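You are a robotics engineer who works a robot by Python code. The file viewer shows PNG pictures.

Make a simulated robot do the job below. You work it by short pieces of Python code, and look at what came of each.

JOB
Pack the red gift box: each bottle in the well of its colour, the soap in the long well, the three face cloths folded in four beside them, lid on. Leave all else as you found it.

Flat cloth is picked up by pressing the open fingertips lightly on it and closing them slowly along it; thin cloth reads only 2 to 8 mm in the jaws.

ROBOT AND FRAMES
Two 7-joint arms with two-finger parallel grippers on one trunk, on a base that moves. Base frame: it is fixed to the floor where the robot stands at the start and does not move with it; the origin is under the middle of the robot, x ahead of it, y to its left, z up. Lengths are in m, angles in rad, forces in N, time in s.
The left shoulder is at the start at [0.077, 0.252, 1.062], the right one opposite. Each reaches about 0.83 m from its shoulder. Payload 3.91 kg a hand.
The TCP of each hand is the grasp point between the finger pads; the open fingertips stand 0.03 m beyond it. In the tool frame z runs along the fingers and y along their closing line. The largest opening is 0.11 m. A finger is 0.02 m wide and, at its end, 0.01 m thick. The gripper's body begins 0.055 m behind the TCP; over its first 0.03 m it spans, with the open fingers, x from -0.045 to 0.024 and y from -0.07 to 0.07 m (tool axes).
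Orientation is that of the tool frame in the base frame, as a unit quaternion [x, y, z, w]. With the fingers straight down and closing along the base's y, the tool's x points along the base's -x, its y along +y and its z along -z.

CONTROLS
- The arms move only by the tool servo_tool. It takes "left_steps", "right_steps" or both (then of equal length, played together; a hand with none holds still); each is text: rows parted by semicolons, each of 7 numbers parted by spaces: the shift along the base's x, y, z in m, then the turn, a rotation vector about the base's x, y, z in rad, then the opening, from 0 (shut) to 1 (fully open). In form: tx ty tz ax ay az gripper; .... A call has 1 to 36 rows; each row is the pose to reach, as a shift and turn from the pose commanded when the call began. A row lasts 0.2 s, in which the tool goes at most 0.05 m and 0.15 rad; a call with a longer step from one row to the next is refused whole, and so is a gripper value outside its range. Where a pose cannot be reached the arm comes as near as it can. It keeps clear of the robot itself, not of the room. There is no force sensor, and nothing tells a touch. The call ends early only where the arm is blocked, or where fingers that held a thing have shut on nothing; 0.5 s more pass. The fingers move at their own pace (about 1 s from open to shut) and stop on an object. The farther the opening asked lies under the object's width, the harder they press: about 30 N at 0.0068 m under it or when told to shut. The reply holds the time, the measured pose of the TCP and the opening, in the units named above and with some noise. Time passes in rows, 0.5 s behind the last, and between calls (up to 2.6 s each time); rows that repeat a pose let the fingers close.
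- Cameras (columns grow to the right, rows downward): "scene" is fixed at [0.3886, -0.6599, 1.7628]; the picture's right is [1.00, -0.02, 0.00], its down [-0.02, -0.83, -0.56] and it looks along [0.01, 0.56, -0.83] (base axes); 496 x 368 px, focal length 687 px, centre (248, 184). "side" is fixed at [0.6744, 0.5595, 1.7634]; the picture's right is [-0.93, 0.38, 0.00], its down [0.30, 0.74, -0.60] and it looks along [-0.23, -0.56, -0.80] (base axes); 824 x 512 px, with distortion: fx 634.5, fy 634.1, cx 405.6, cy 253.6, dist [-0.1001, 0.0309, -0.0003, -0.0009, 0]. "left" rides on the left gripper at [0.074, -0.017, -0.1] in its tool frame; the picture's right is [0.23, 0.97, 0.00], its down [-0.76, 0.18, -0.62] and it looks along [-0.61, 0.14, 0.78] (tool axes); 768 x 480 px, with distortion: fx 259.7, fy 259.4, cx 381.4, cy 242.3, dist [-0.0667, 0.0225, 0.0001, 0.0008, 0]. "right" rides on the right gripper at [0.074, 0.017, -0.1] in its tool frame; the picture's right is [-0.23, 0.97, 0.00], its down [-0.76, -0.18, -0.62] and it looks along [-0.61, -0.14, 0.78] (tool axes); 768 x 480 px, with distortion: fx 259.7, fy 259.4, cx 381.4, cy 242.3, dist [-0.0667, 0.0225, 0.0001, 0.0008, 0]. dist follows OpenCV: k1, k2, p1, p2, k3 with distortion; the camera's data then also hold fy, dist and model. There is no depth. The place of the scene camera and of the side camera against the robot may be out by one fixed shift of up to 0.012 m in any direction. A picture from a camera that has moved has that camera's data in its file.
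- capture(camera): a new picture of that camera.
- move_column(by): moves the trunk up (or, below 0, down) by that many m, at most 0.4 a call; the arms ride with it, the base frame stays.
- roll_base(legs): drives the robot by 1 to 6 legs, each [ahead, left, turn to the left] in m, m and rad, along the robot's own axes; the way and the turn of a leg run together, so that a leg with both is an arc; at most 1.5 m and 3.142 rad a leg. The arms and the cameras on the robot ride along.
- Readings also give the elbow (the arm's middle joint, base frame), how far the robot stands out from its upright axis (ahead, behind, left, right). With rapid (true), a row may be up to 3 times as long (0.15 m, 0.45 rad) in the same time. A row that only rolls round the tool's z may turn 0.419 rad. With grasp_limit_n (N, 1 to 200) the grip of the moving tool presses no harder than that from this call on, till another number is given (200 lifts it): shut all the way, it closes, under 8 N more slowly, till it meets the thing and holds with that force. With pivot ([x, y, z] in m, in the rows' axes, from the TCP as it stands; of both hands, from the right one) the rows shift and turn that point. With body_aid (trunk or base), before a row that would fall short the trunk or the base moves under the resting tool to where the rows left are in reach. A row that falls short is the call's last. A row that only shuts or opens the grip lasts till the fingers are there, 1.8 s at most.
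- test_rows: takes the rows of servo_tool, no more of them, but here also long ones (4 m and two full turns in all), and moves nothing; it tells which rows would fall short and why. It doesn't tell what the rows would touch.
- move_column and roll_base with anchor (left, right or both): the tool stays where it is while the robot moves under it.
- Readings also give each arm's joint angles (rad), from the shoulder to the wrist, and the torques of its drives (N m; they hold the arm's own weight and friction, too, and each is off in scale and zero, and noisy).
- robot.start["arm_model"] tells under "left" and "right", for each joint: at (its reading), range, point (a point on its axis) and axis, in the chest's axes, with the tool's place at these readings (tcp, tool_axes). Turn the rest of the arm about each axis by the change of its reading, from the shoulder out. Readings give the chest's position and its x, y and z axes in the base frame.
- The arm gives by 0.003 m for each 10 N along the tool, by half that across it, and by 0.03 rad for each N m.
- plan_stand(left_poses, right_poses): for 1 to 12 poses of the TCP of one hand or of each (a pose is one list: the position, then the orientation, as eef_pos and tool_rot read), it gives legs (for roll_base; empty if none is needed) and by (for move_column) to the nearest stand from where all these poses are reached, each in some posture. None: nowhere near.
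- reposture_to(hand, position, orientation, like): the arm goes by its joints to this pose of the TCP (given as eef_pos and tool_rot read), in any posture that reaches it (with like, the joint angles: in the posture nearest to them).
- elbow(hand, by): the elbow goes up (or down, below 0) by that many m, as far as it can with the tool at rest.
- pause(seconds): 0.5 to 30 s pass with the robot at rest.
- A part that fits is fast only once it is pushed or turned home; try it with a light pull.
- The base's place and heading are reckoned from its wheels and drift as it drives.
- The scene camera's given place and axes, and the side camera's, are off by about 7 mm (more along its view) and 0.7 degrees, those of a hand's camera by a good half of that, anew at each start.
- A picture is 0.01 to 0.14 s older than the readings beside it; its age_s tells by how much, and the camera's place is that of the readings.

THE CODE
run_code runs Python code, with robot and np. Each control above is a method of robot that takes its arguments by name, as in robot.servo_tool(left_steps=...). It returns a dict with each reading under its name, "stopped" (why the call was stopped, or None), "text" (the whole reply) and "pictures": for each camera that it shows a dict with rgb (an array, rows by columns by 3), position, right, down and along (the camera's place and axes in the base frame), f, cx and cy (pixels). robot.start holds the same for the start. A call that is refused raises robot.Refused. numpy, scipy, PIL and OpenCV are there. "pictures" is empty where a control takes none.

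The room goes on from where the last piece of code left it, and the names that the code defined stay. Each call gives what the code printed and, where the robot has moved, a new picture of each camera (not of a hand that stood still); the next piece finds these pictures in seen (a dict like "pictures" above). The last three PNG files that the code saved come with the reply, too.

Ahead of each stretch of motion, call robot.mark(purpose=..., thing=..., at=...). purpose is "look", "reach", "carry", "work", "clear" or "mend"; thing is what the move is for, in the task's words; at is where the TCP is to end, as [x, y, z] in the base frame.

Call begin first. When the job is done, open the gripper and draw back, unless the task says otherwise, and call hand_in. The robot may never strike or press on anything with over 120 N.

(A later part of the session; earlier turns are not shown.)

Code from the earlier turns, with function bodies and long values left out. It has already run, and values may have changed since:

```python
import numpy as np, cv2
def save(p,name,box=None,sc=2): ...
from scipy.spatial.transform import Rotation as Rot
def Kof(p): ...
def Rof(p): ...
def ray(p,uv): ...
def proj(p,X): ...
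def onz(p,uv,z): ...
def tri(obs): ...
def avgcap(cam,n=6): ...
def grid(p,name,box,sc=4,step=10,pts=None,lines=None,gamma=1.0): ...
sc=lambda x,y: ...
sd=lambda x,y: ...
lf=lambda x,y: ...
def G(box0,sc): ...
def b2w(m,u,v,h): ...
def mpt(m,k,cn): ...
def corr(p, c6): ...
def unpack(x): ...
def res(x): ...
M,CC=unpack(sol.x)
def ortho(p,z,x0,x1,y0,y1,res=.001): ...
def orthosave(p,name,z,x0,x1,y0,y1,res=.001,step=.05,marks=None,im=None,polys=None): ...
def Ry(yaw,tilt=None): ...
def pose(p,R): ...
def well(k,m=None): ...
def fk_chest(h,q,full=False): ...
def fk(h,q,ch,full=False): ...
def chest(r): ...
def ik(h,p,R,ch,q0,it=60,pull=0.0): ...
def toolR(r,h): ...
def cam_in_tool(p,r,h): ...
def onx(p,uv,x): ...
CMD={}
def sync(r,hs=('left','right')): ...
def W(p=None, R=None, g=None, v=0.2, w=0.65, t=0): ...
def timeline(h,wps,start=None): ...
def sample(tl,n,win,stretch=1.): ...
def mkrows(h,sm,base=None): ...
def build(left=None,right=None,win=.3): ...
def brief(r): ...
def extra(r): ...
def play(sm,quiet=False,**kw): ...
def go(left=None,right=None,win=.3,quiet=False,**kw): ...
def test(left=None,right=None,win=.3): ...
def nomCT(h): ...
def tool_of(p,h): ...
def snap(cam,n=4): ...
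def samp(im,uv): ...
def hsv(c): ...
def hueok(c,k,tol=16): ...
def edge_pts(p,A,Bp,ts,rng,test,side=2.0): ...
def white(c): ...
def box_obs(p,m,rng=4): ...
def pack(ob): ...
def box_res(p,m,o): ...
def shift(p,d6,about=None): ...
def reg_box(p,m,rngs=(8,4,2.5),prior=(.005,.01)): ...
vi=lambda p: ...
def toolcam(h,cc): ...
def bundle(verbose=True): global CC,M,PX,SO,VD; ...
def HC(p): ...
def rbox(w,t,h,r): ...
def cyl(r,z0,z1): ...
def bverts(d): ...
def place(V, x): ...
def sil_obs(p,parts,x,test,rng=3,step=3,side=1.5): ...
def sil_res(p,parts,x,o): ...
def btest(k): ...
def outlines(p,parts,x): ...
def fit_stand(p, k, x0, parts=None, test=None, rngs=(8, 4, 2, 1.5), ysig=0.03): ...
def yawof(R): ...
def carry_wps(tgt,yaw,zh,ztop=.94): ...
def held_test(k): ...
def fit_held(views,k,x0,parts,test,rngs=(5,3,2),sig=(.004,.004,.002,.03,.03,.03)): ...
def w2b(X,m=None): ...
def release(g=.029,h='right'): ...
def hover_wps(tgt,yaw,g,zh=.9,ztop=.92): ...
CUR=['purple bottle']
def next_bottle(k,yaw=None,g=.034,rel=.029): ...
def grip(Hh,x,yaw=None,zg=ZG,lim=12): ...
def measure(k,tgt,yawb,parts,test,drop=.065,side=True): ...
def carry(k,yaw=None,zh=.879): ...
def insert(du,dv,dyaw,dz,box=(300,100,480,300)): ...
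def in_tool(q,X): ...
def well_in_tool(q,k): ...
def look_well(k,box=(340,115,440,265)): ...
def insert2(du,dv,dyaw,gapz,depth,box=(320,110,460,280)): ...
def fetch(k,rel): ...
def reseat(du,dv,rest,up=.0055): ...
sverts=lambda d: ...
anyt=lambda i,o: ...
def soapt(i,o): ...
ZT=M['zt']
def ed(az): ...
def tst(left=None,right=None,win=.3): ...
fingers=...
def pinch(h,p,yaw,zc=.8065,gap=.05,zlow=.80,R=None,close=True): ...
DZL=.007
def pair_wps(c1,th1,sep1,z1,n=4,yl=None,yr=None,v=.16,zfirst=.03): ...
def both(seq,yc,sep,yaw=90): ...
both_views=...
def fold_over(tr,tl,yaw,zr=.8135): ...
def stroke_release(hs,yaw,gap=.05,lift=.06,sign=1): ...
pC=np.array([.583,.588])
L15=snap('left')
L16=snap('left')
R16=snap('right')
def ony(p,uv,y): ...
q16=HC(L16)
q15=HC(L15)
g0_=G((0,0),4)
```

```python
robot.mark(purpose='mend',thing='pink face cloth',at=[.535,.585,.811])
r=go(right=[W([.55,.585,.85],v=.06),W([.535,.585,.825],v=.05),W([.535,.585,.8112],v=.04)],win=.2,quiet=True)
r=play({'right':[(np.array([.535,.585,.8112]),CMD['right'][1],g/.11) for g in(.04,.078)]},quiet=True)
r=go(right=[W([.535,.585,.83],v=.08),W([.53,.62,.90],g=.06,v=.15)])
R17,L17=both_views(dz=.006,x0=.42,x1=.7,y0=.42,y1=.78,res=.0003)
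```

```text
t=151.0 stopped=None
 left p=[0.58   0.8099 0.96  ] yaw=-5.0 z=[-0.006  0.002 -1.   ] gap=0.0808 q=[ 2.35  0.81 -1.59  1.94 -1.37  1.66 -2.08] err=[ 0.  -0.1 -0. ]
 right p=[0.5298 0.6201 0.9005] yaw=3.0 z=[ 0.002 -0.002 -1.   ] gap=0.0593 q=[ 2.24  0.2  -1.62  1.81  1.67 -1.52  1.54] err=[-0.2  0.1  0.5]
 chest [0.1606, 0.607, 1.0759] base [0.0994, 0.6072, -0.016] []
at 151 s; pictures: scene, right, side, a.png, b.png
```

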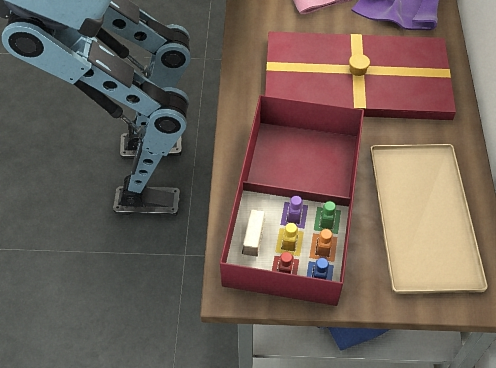

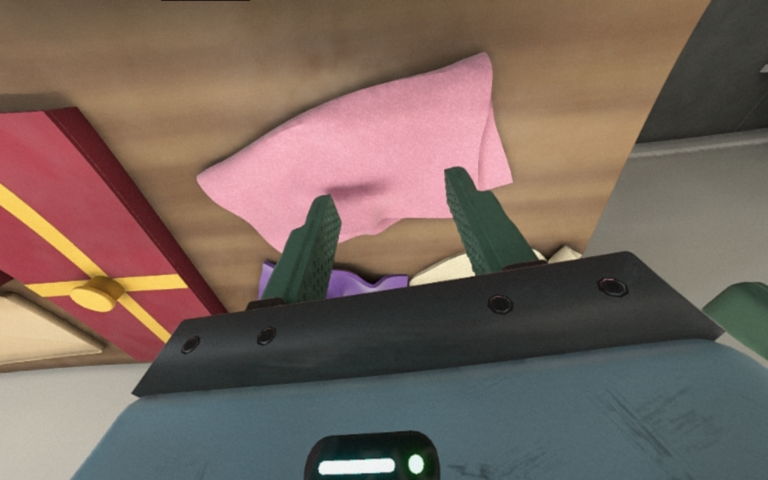

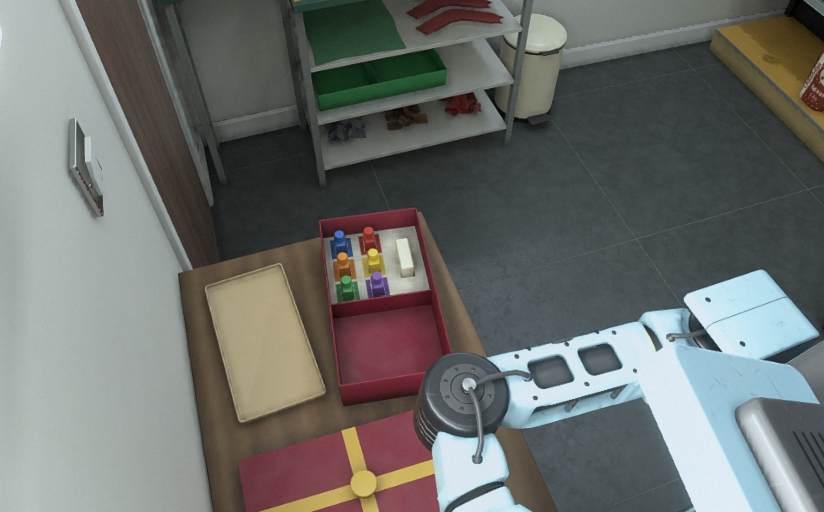

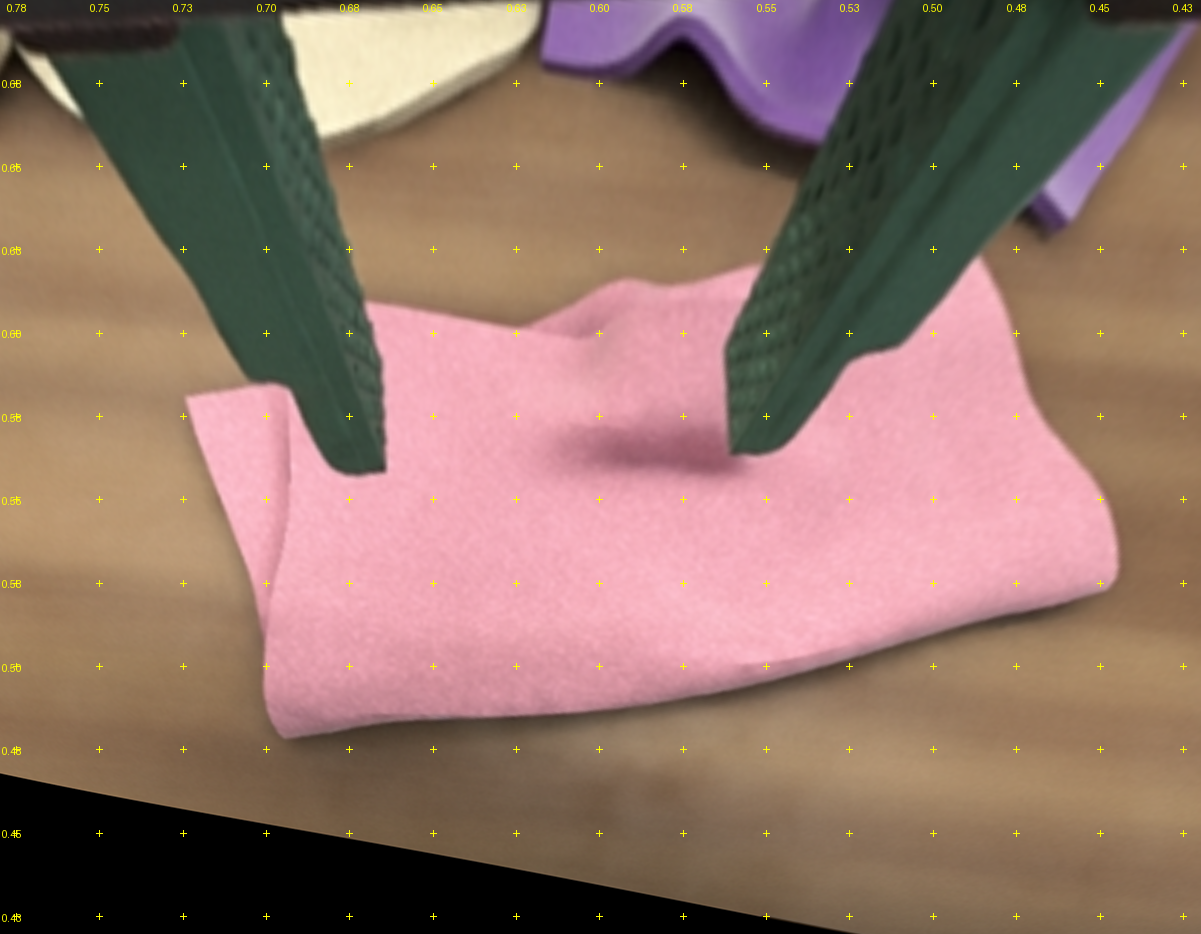

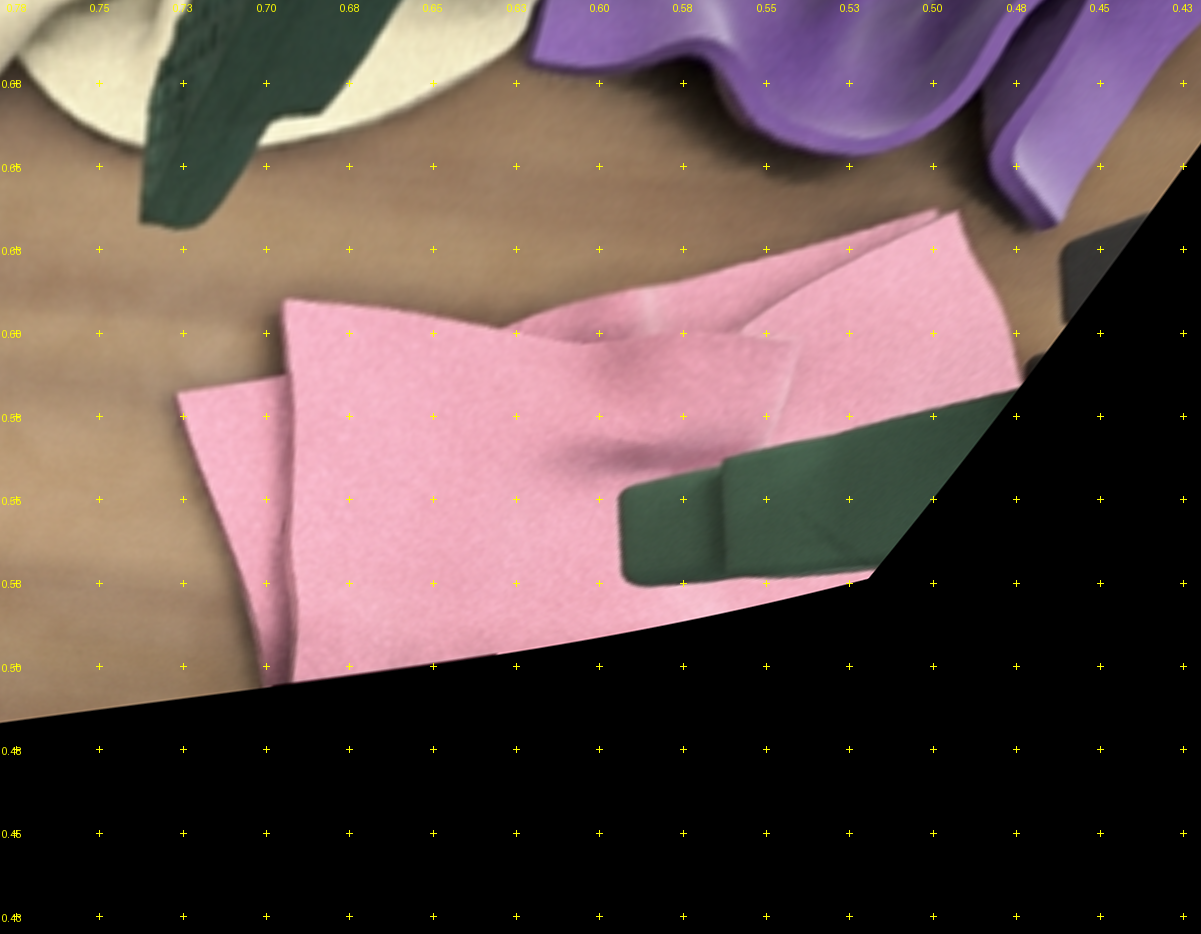

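```python
def Rt(yaw,th): return Rot.from_rotvec(np.r_[ed(yaw),0]*np.radians(th))*Ry(yaw)
pE=np.array([.578,.469])+.021*ed(110)
robot.mark(purpose='reach',thing='pink face cloth',at=[*map(float,pE),.81])
r=go(right=[W([*(pE+[-.005,.01]),.89],Rt(20,4),.056),W([*pE,.862],Rt(20,5.7),v=.1)])
R18=snap('right'); orthosave(HC(R18),'a.png',ZT+.007,.48,.67,.41,.58,res=.0002,step=.02,polys=fingers(pE,20,.056))
```

```text
t=152.7 stopped=None
 left p=[0.5801 0.8099 0.96  ] yaw=-5.0 z=[-0.006  0.002 -1.   ] gap=0.0808 q=[ 2.35  0.81 -1.59  1.94 -1.37  1.66 -2.08] err=[ 0.1 -0.1 -0. ]
 right p=[0.5709 0.4885 0.8626] yaw=20.1 z=[-0.032  0.09  -0.995] gap=0.0563 q=[ 2.14  0.61 -1.62  1.92  1.62 -1.45  0.93] err=[ 0.1 -0.2  0.6]
 chest [0.1608, 0.6069, 1.0756] base [0.0994, 0.6072, -0.016] []
at 153 s; pictures: scene, right, side, a.png
```

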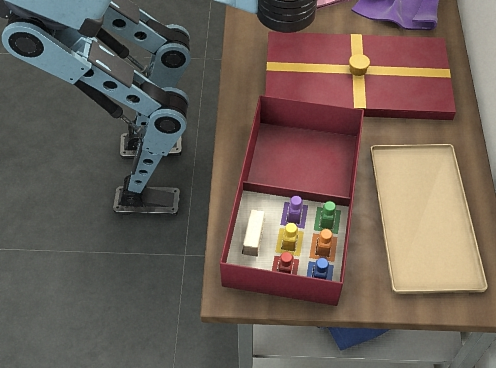

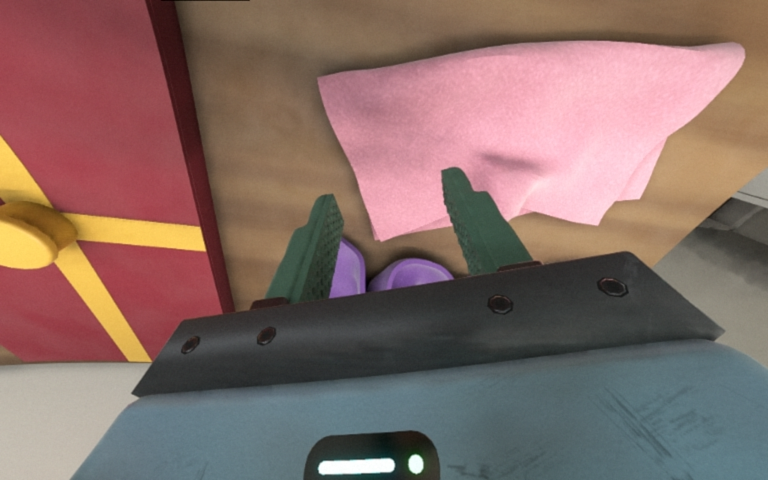

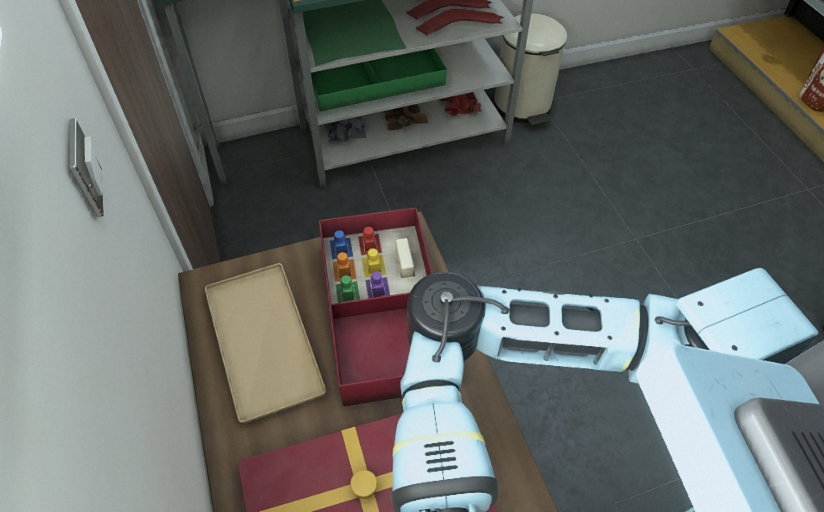

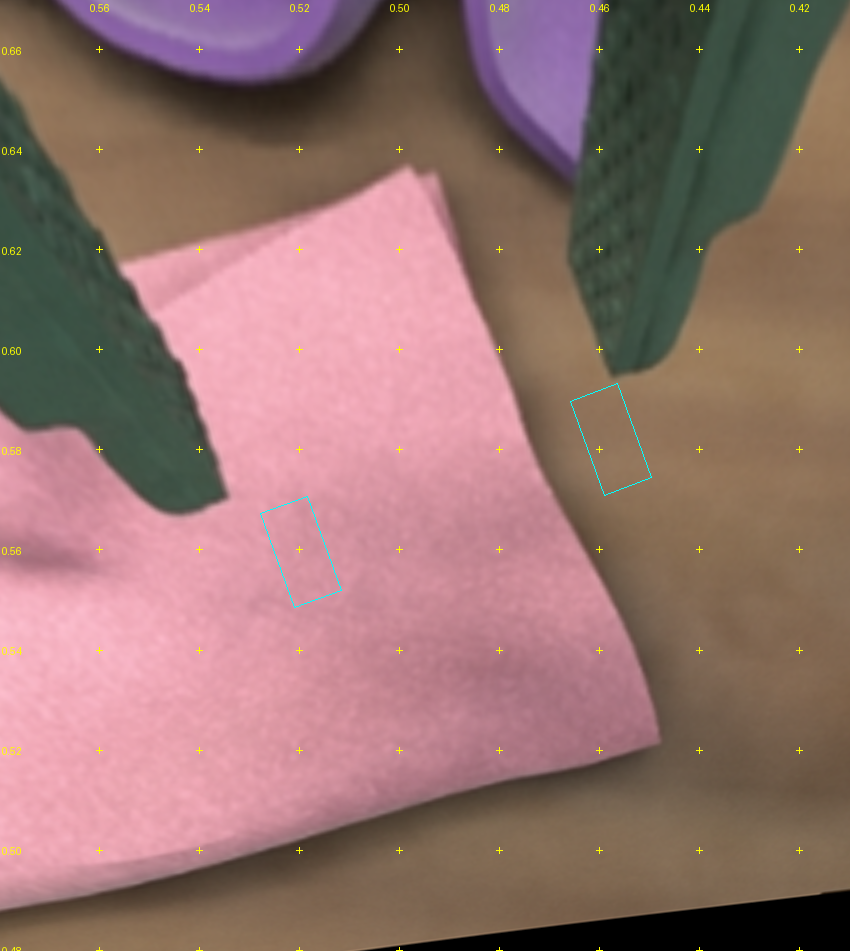

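```python
def edge_pose(piv,yaw,th,gap):
    R=Rt(yaw,th); return np.array(piv)-R.apply([0,gap/2,.03]),R
def edge_pinch(h,edge,yaw,ztip,depth=.05,out=.006,th=(5.7,9),press=.0017):
    piv=np.r_[np.array(edge)+depth*ed(yaw+90),ztip-press]; g0=depth+out
    p,R=edge_pose(piv,yaw,th[0],g0)
    r=go(**{h:[W(p+[0,0,.025],R,g0,v=.1),W(p+[0,0,.008],v=.07),W(p,v=.035)]},win=.2,quiet=True)
    e=r[h+'_eef_pos'][2]-p[2]; print('press',round(e*1000,1))
    piv[2]+=e-press if abs(e-press)>.0008 and e>.0005 else (-.002 if e<=.0005 else 0)
    grid(snap(h),'a.png',(260,100,520,300),4)
    robot.mark(purpose='work',thing=CUR[0],at=[float(v) for v in edge_pose(piv,yaw,th[1],.012)[0]])
    sm=[]
    for f in np.linspace(0,1,7)[1:]:
        g=g0+(.012-g0)*f; p,R=edge_pose(piv,yaw,th[0]+(th[1]-th[0])*f,g); sm.append((p,R,g/.11))
    sm.append((sm[-1][0],sm[-1][1],0.))
    r=play({h:sm}); grid(snap(h),'b.png',(260,60,520,300),4); return r
r=edge_pinch('right',[.579,.473],21,.7826)
L19=snap('left'); save(L19,'c.png',(0,0,330,220),4)
```

```text
press 1.8
t=155.7 stopped=None
 left p=[0.58   0.8099 0.96  ] yaw=-5.0 z=[-0.006  0.002 -1.   ] gap=0.0808 q=[ 2.35  0.81 -1.58  1.94 -1.37  1.66 -2.08] err=[ 0.  -0.1 -0. ]
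 right p=[0.5655 0.5095 0.8112] yaw=21.2 z=[-0.055  0.144 -0.988] gap=0.0083 q=[ 2.04  0.58 -1.66  1.88  1.55 -1.34  0.92] err=[ 0.6 -0.3  1.6]
 chest [0.1611, 0.6071, 1.0754] base [0.0994, 0.6072, -0.016] []
at 156 s; pictures: scene, right, side, a.png, b.png, c.png
```

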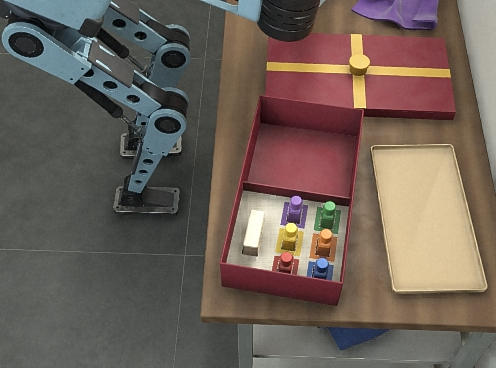

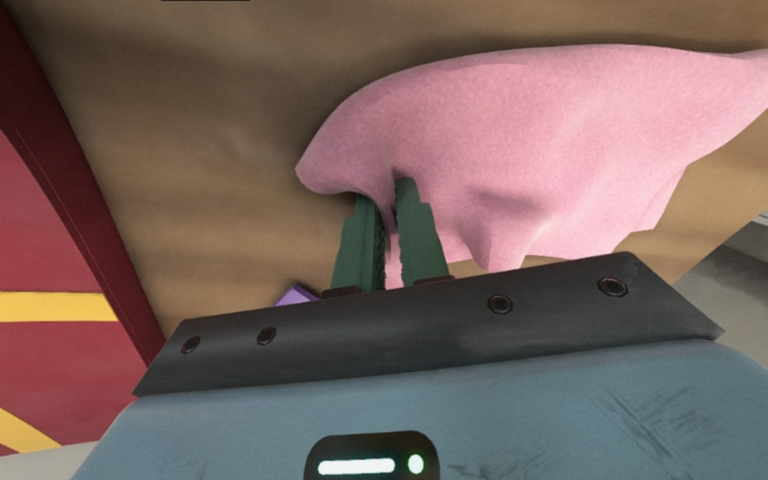

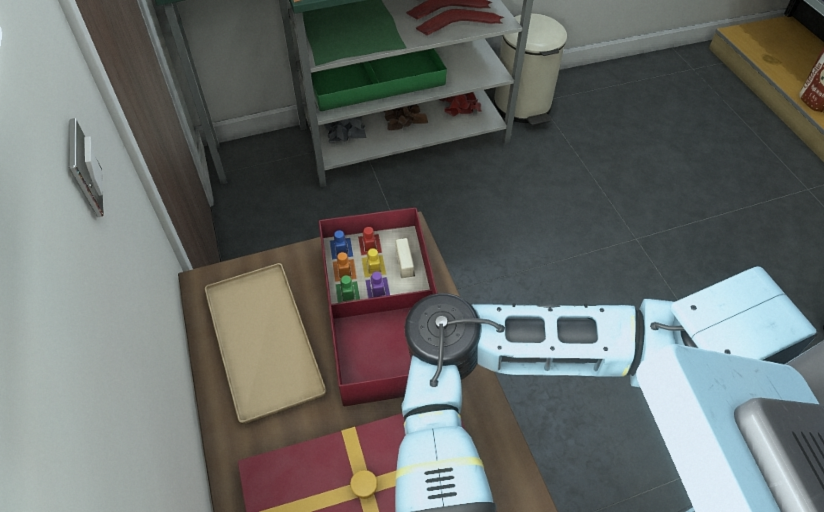

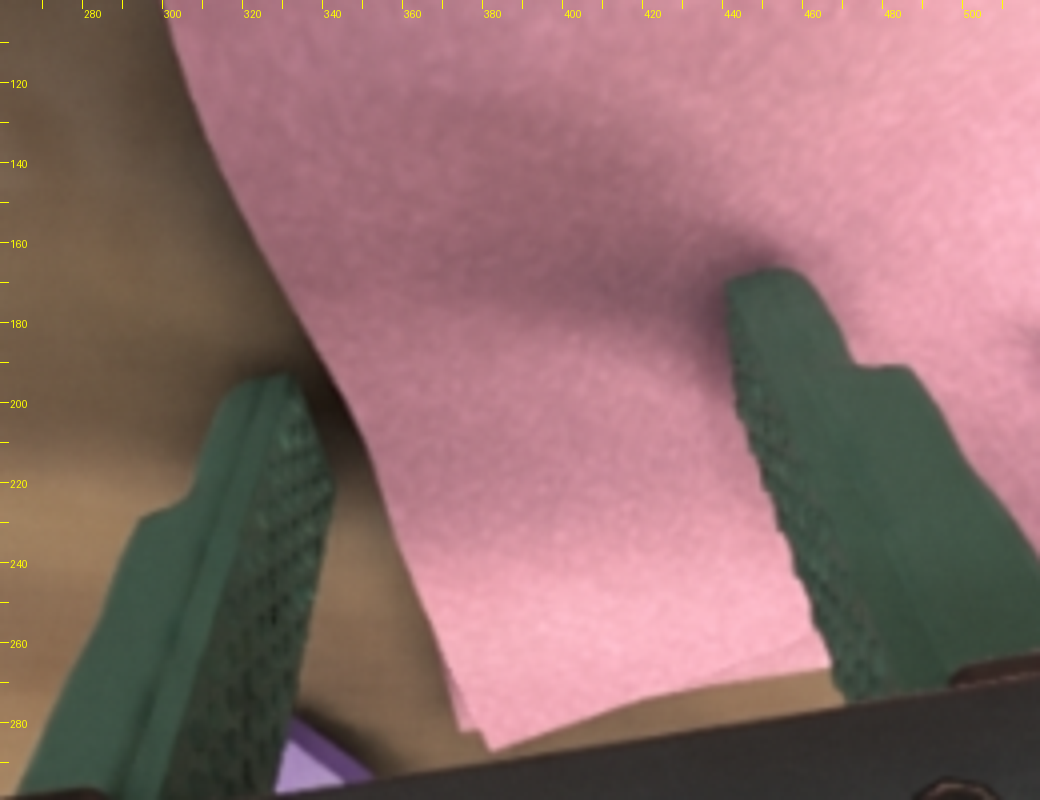

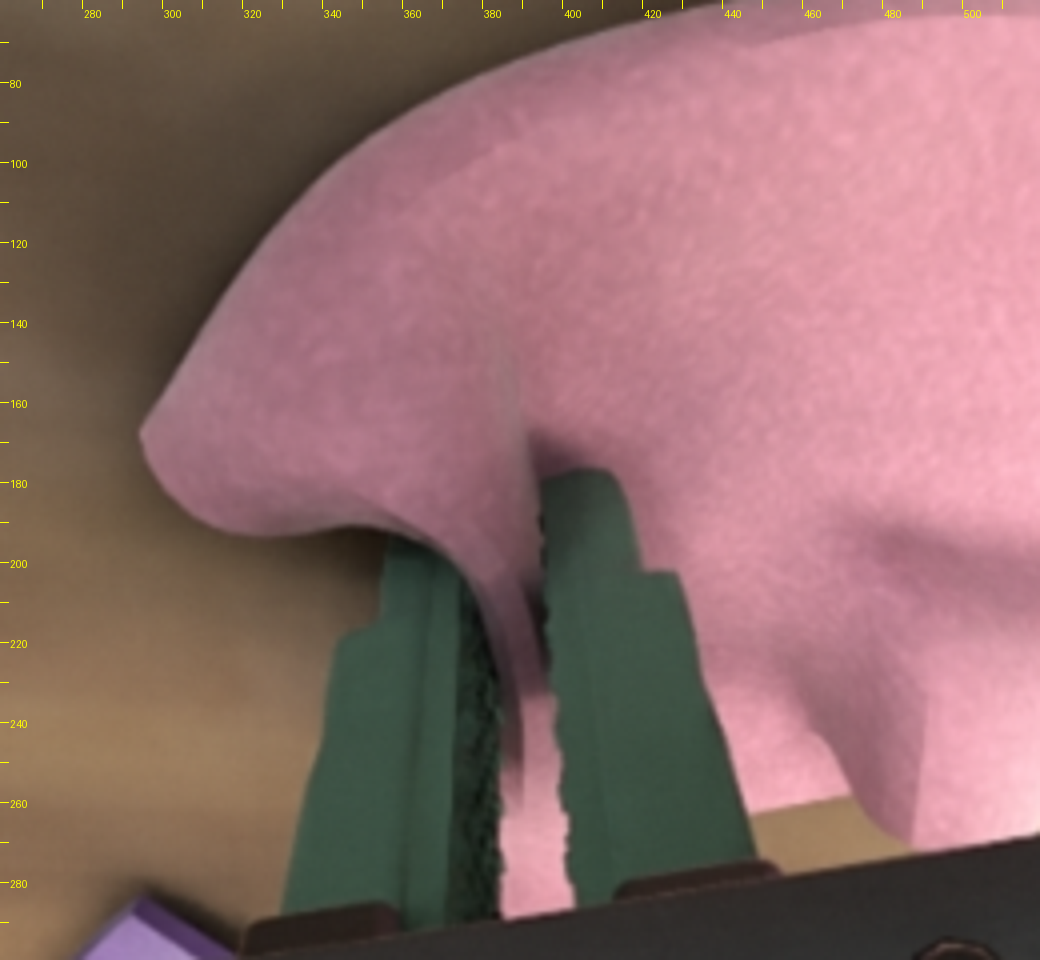

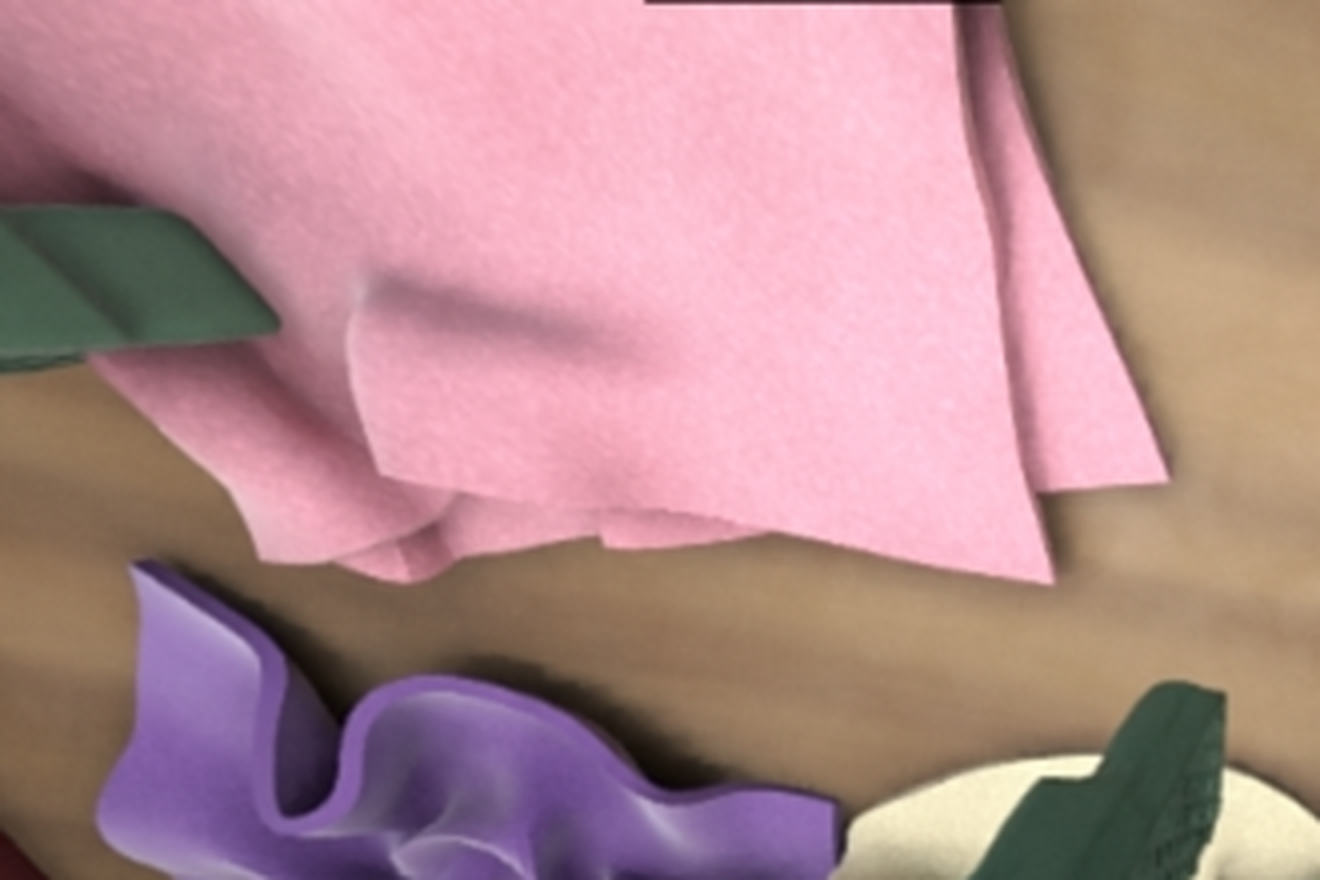

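```python
a=snap('right',2); b=snap('left',2); c=snap('side',2)
save(a,'a.png',sc=1.6); save(b,'b.png',sc=1.6); save(c,'c.png',sc=1.5)
```

```text
at 156 s; pictures: a.png, b.png, c.png
```

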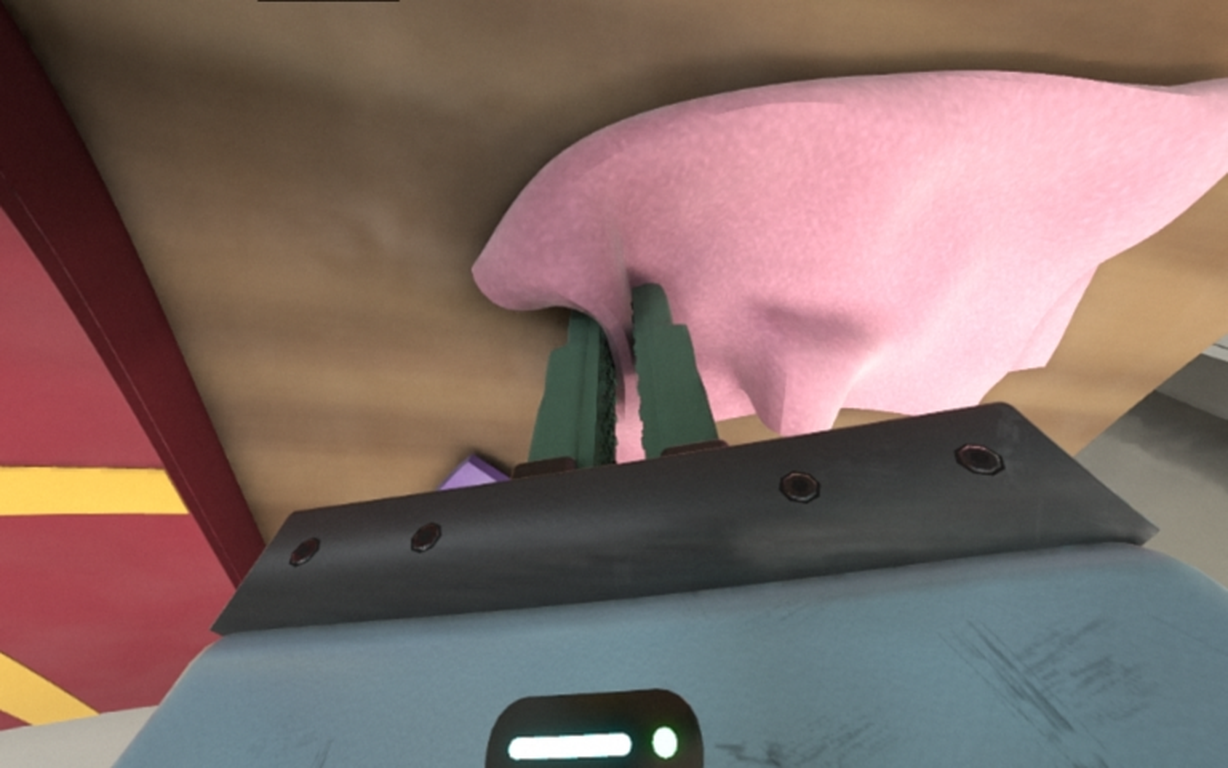

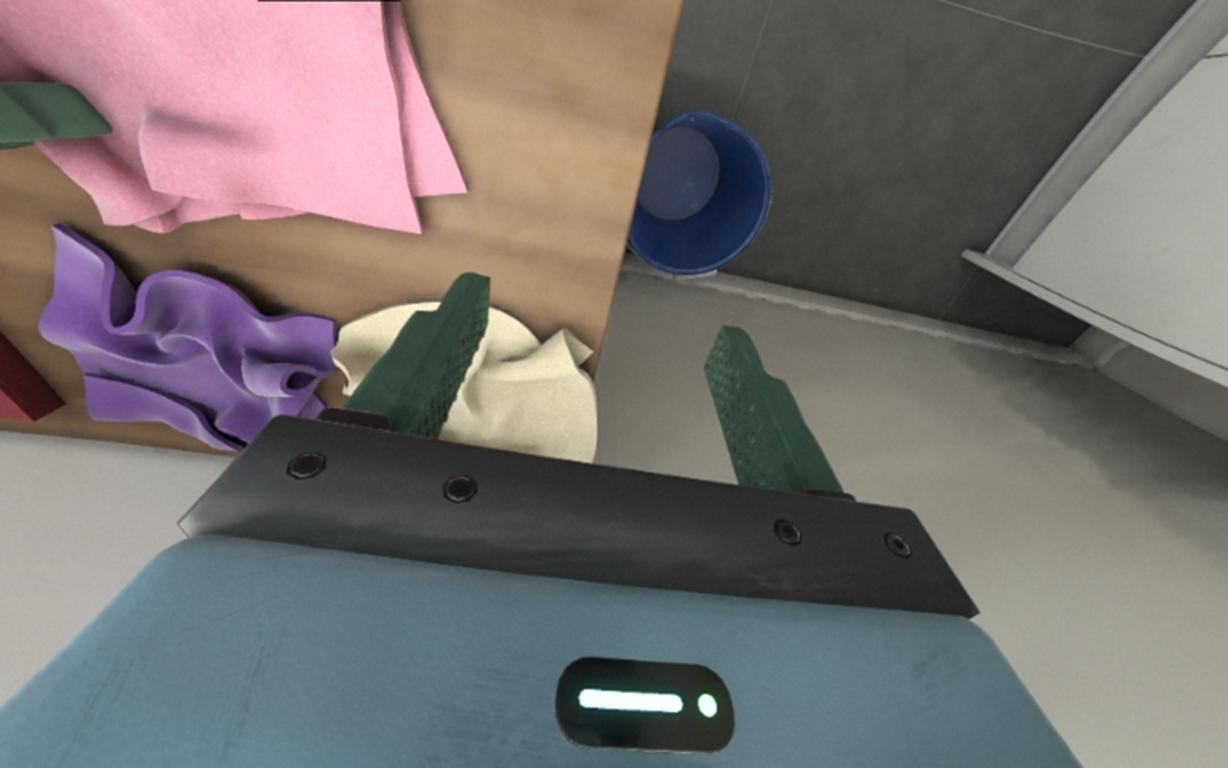

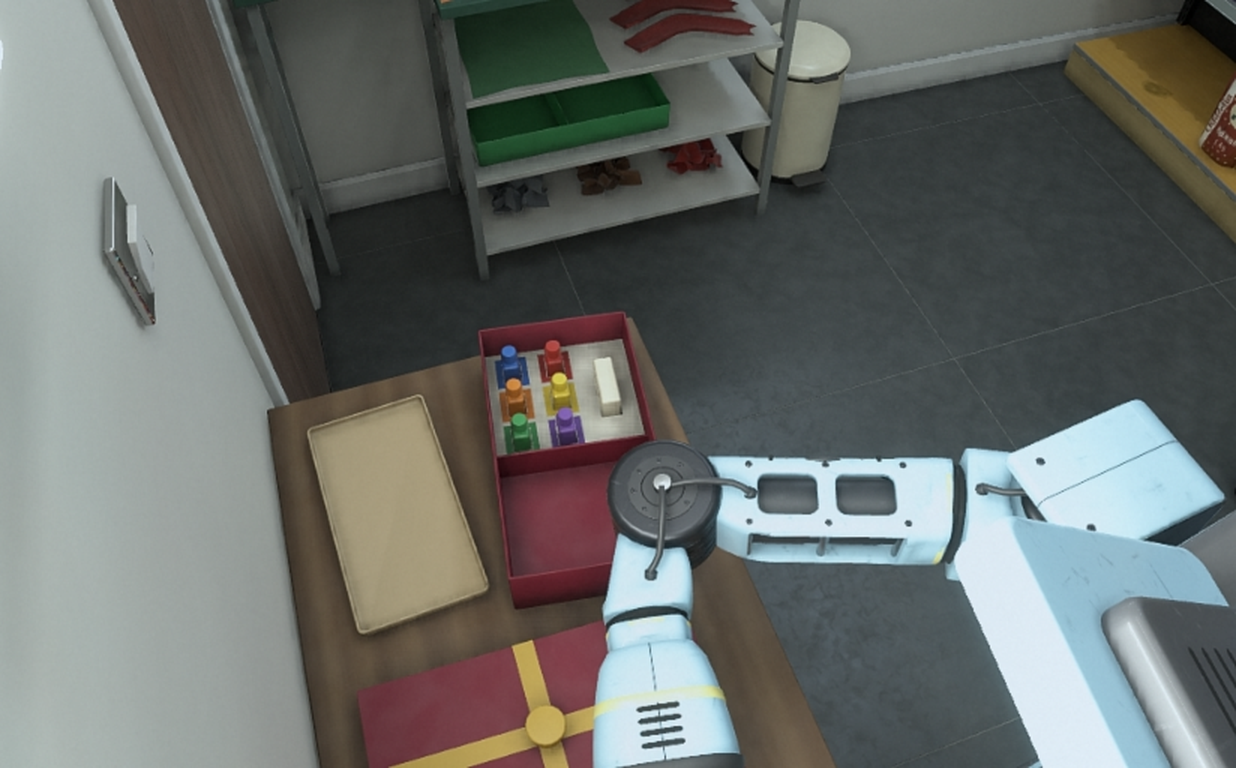

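```python
wps=[W([.561,.515,.845],Rt(21,6),v=.08),W([.55,.525,.93],Rt(16,2),v=.14),W([.535,.50,1.06],Ry(8),v=.16)]
print(tst(None,wps))
robot.mark(purpose='carry',thing='pink face cloth',at=[.535,.50,1.06])
r=go(right=wps)
a=snap('right',1); b=snap('left',1); c=snap('scene',1)
save(a,'a.png',sc=1.6); save(b,'b.png',sc=1.6); save(c,'c.png',sc=2.4)
```

```text
True
t=158.4 stopped=None
 left p=[0.5801 0.8098 0.96  ] yaw=-5.0 z=[-0.006  0.002 -1.   ] gap=0.0808 q=[ 2.35  0.81 -1.58  1.94 -1.37  1.66 -2.08] err=[ 0.1 -0.2 -0. ]
 right p=[0.5345 0.5    1.0603] yaw=8.4 z=[-0.006 -0.    -1.   ] gap=0.0081 q=[ 2.5   0.52 -1.44  1.86  1.98 -1.77  1.25] err=[-0.5  0.   0.3]
 chest [0.1611, 0.607, 1.0754] base [0.0994, 0.6072, -0.016] []
at 160 s; pictures: scene, right, side, a.png, b.png, c.png
```

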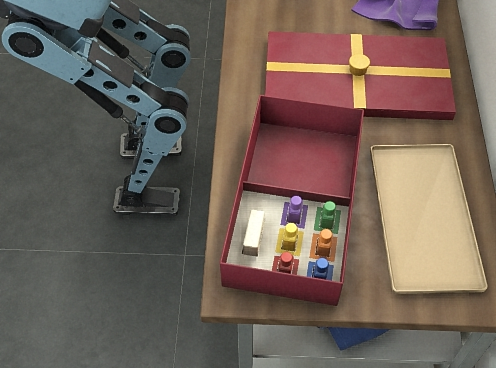

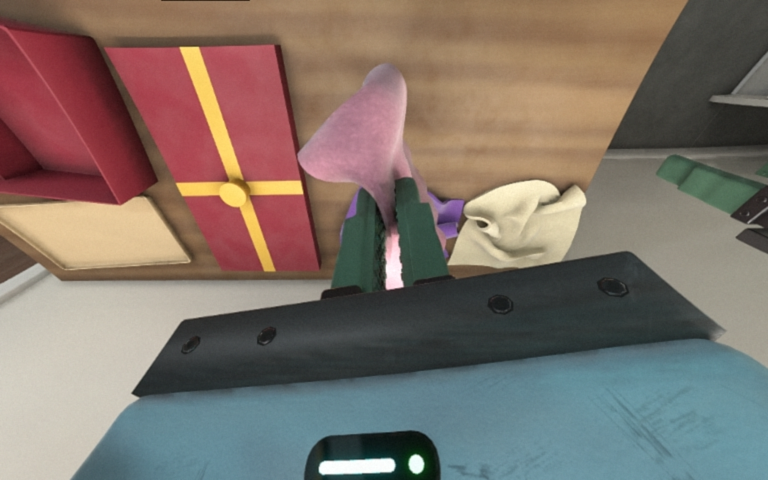

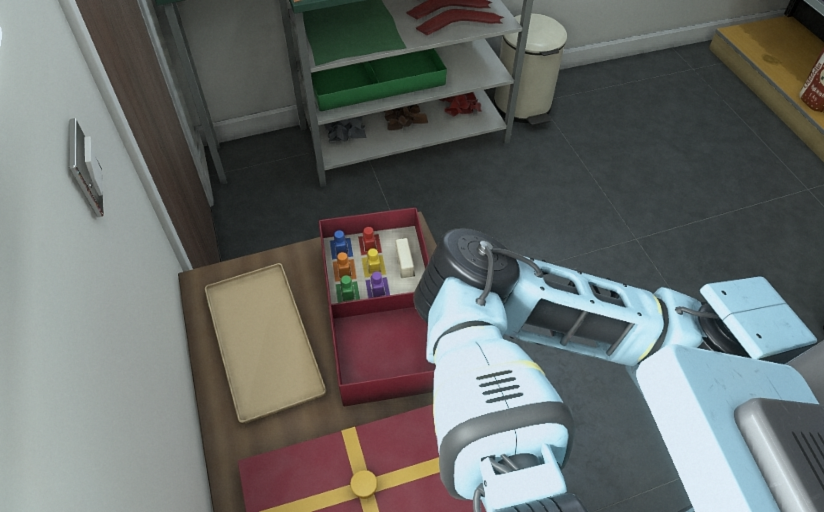

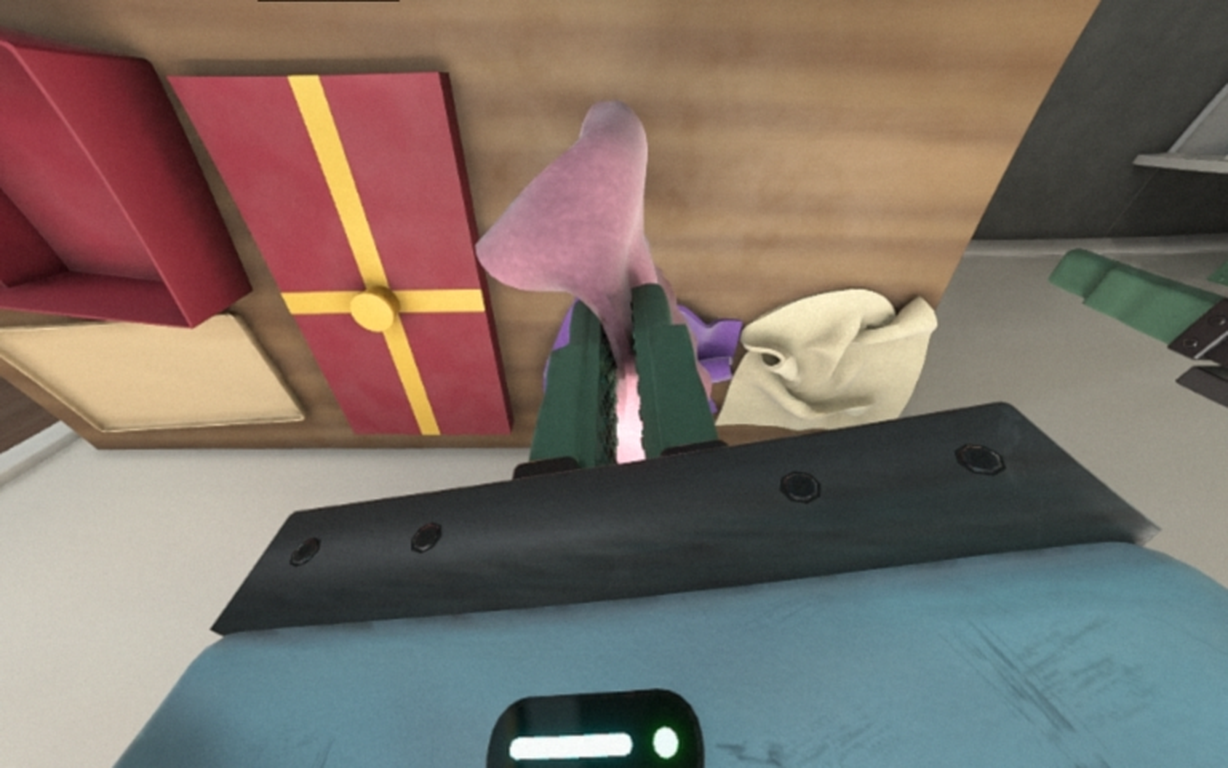

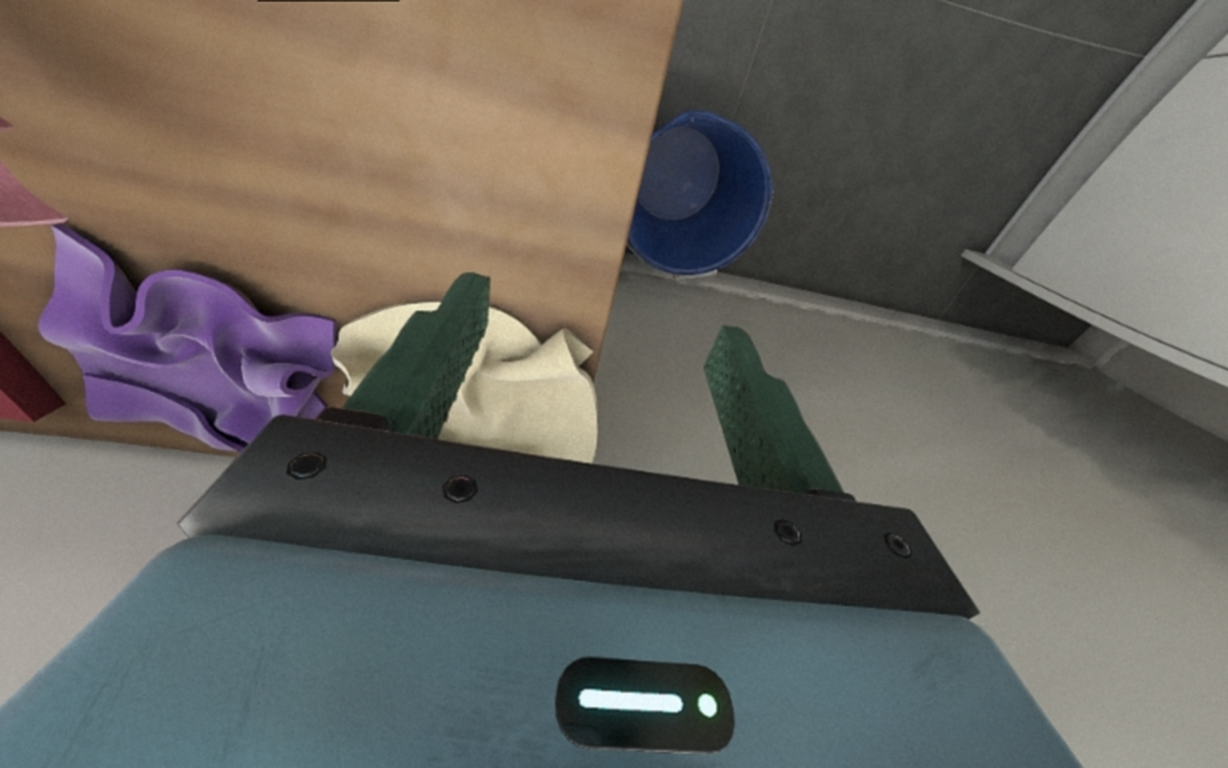

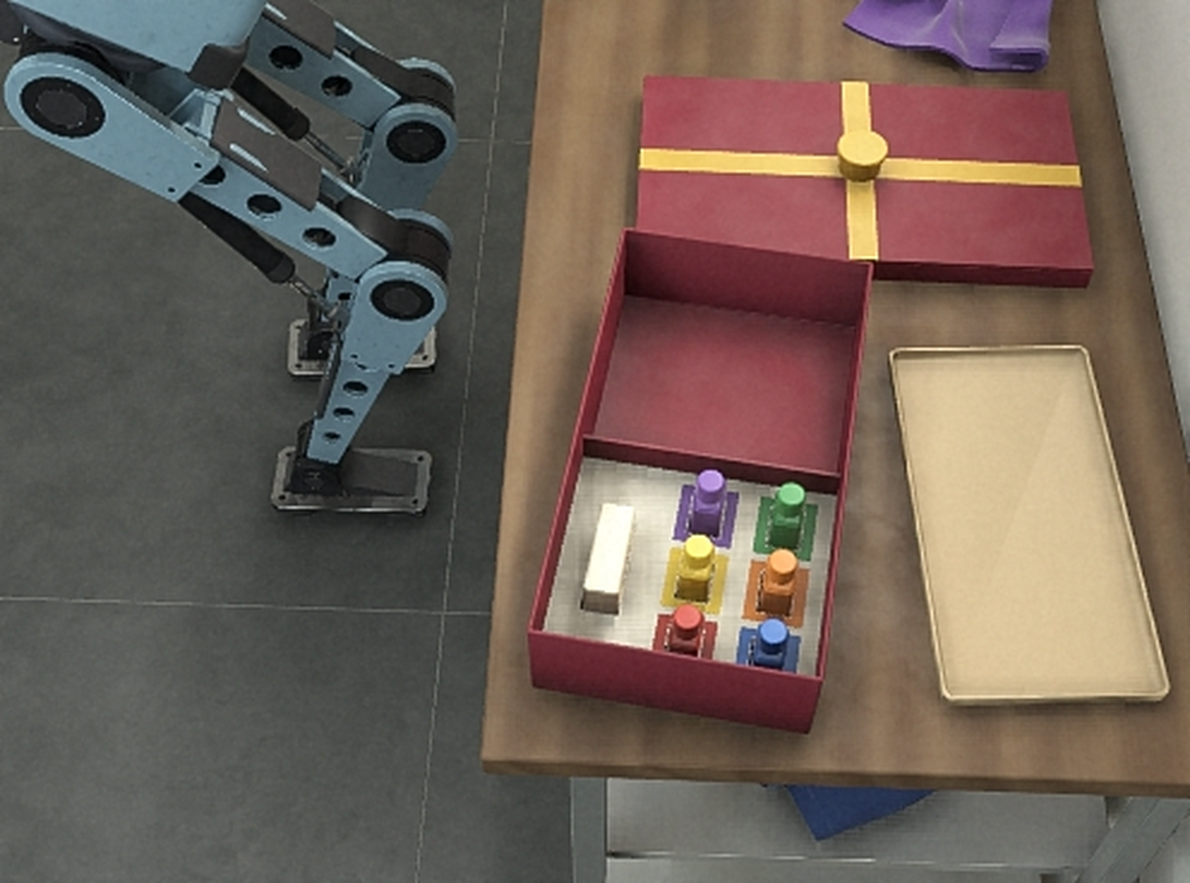

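```python
cc=b2w(M,0,.075,0)[:2]+[-.005,.003]; print(cc)
wps=[W([.522,.40,1.11],Ry(3),v=.2),W([.505,.22,1.135],Ry(-6),v=.22),W([*cc,1.125],Ry(-12.3),v=.16)]
print(tst(None,wps))
robot.mark(purpose='carry',thing='pink face cloth',at=[*map(float,cc),1.125])
r=go(right=wps,win=.5)
a=snap('right',1); b=snap('side',1); c=snap('scene',1)
save(a,'a.png',sc=1.6); save(b,'b.png',(200,150,560,512),sc=3); save(c,'c.png',(180,0,420,240),sc=4.5)
```

```text
[0.4931 0.0507]
14 rows: right hand would fall short: row 8, 9, 10, 11, 12, 13, 14 (row 8: joint 1, 6 at its end (1 is at the shoulder); short by 0.005 m and 0.0 rad; another posture of the arm reaches the last pose; with body_aid the robot looks for a place from which the rows are in reach)
False
t=164.5 stopped=None
 left p=[0.5803 0.8102 0.9598] yaw=-5.0 z=[-0.006  0.002 -1.   ] gap=0.0808 q=[ 2.35  0.81 -1.59  1.94 -1.37  1.66 -2.08] err=[ 0.3  0.2 -0.2]
 right p=[0.5056 0.2192 1.1314] yaw=-5.8 z=[ 0.006 -0.    -1.   ] gap=0.0080 q=[ 2.95  1.17 -1.78  1.83  2.04 -2.01  0.83] err=[ 12.5 168.5   6.4]
 chest [0.1611, 0.6073, 1.0759] base [0.0994, 0.6072, -0.016] []
at 166 s; pictures: scene, right, side, a.png, b.png, c.png
```

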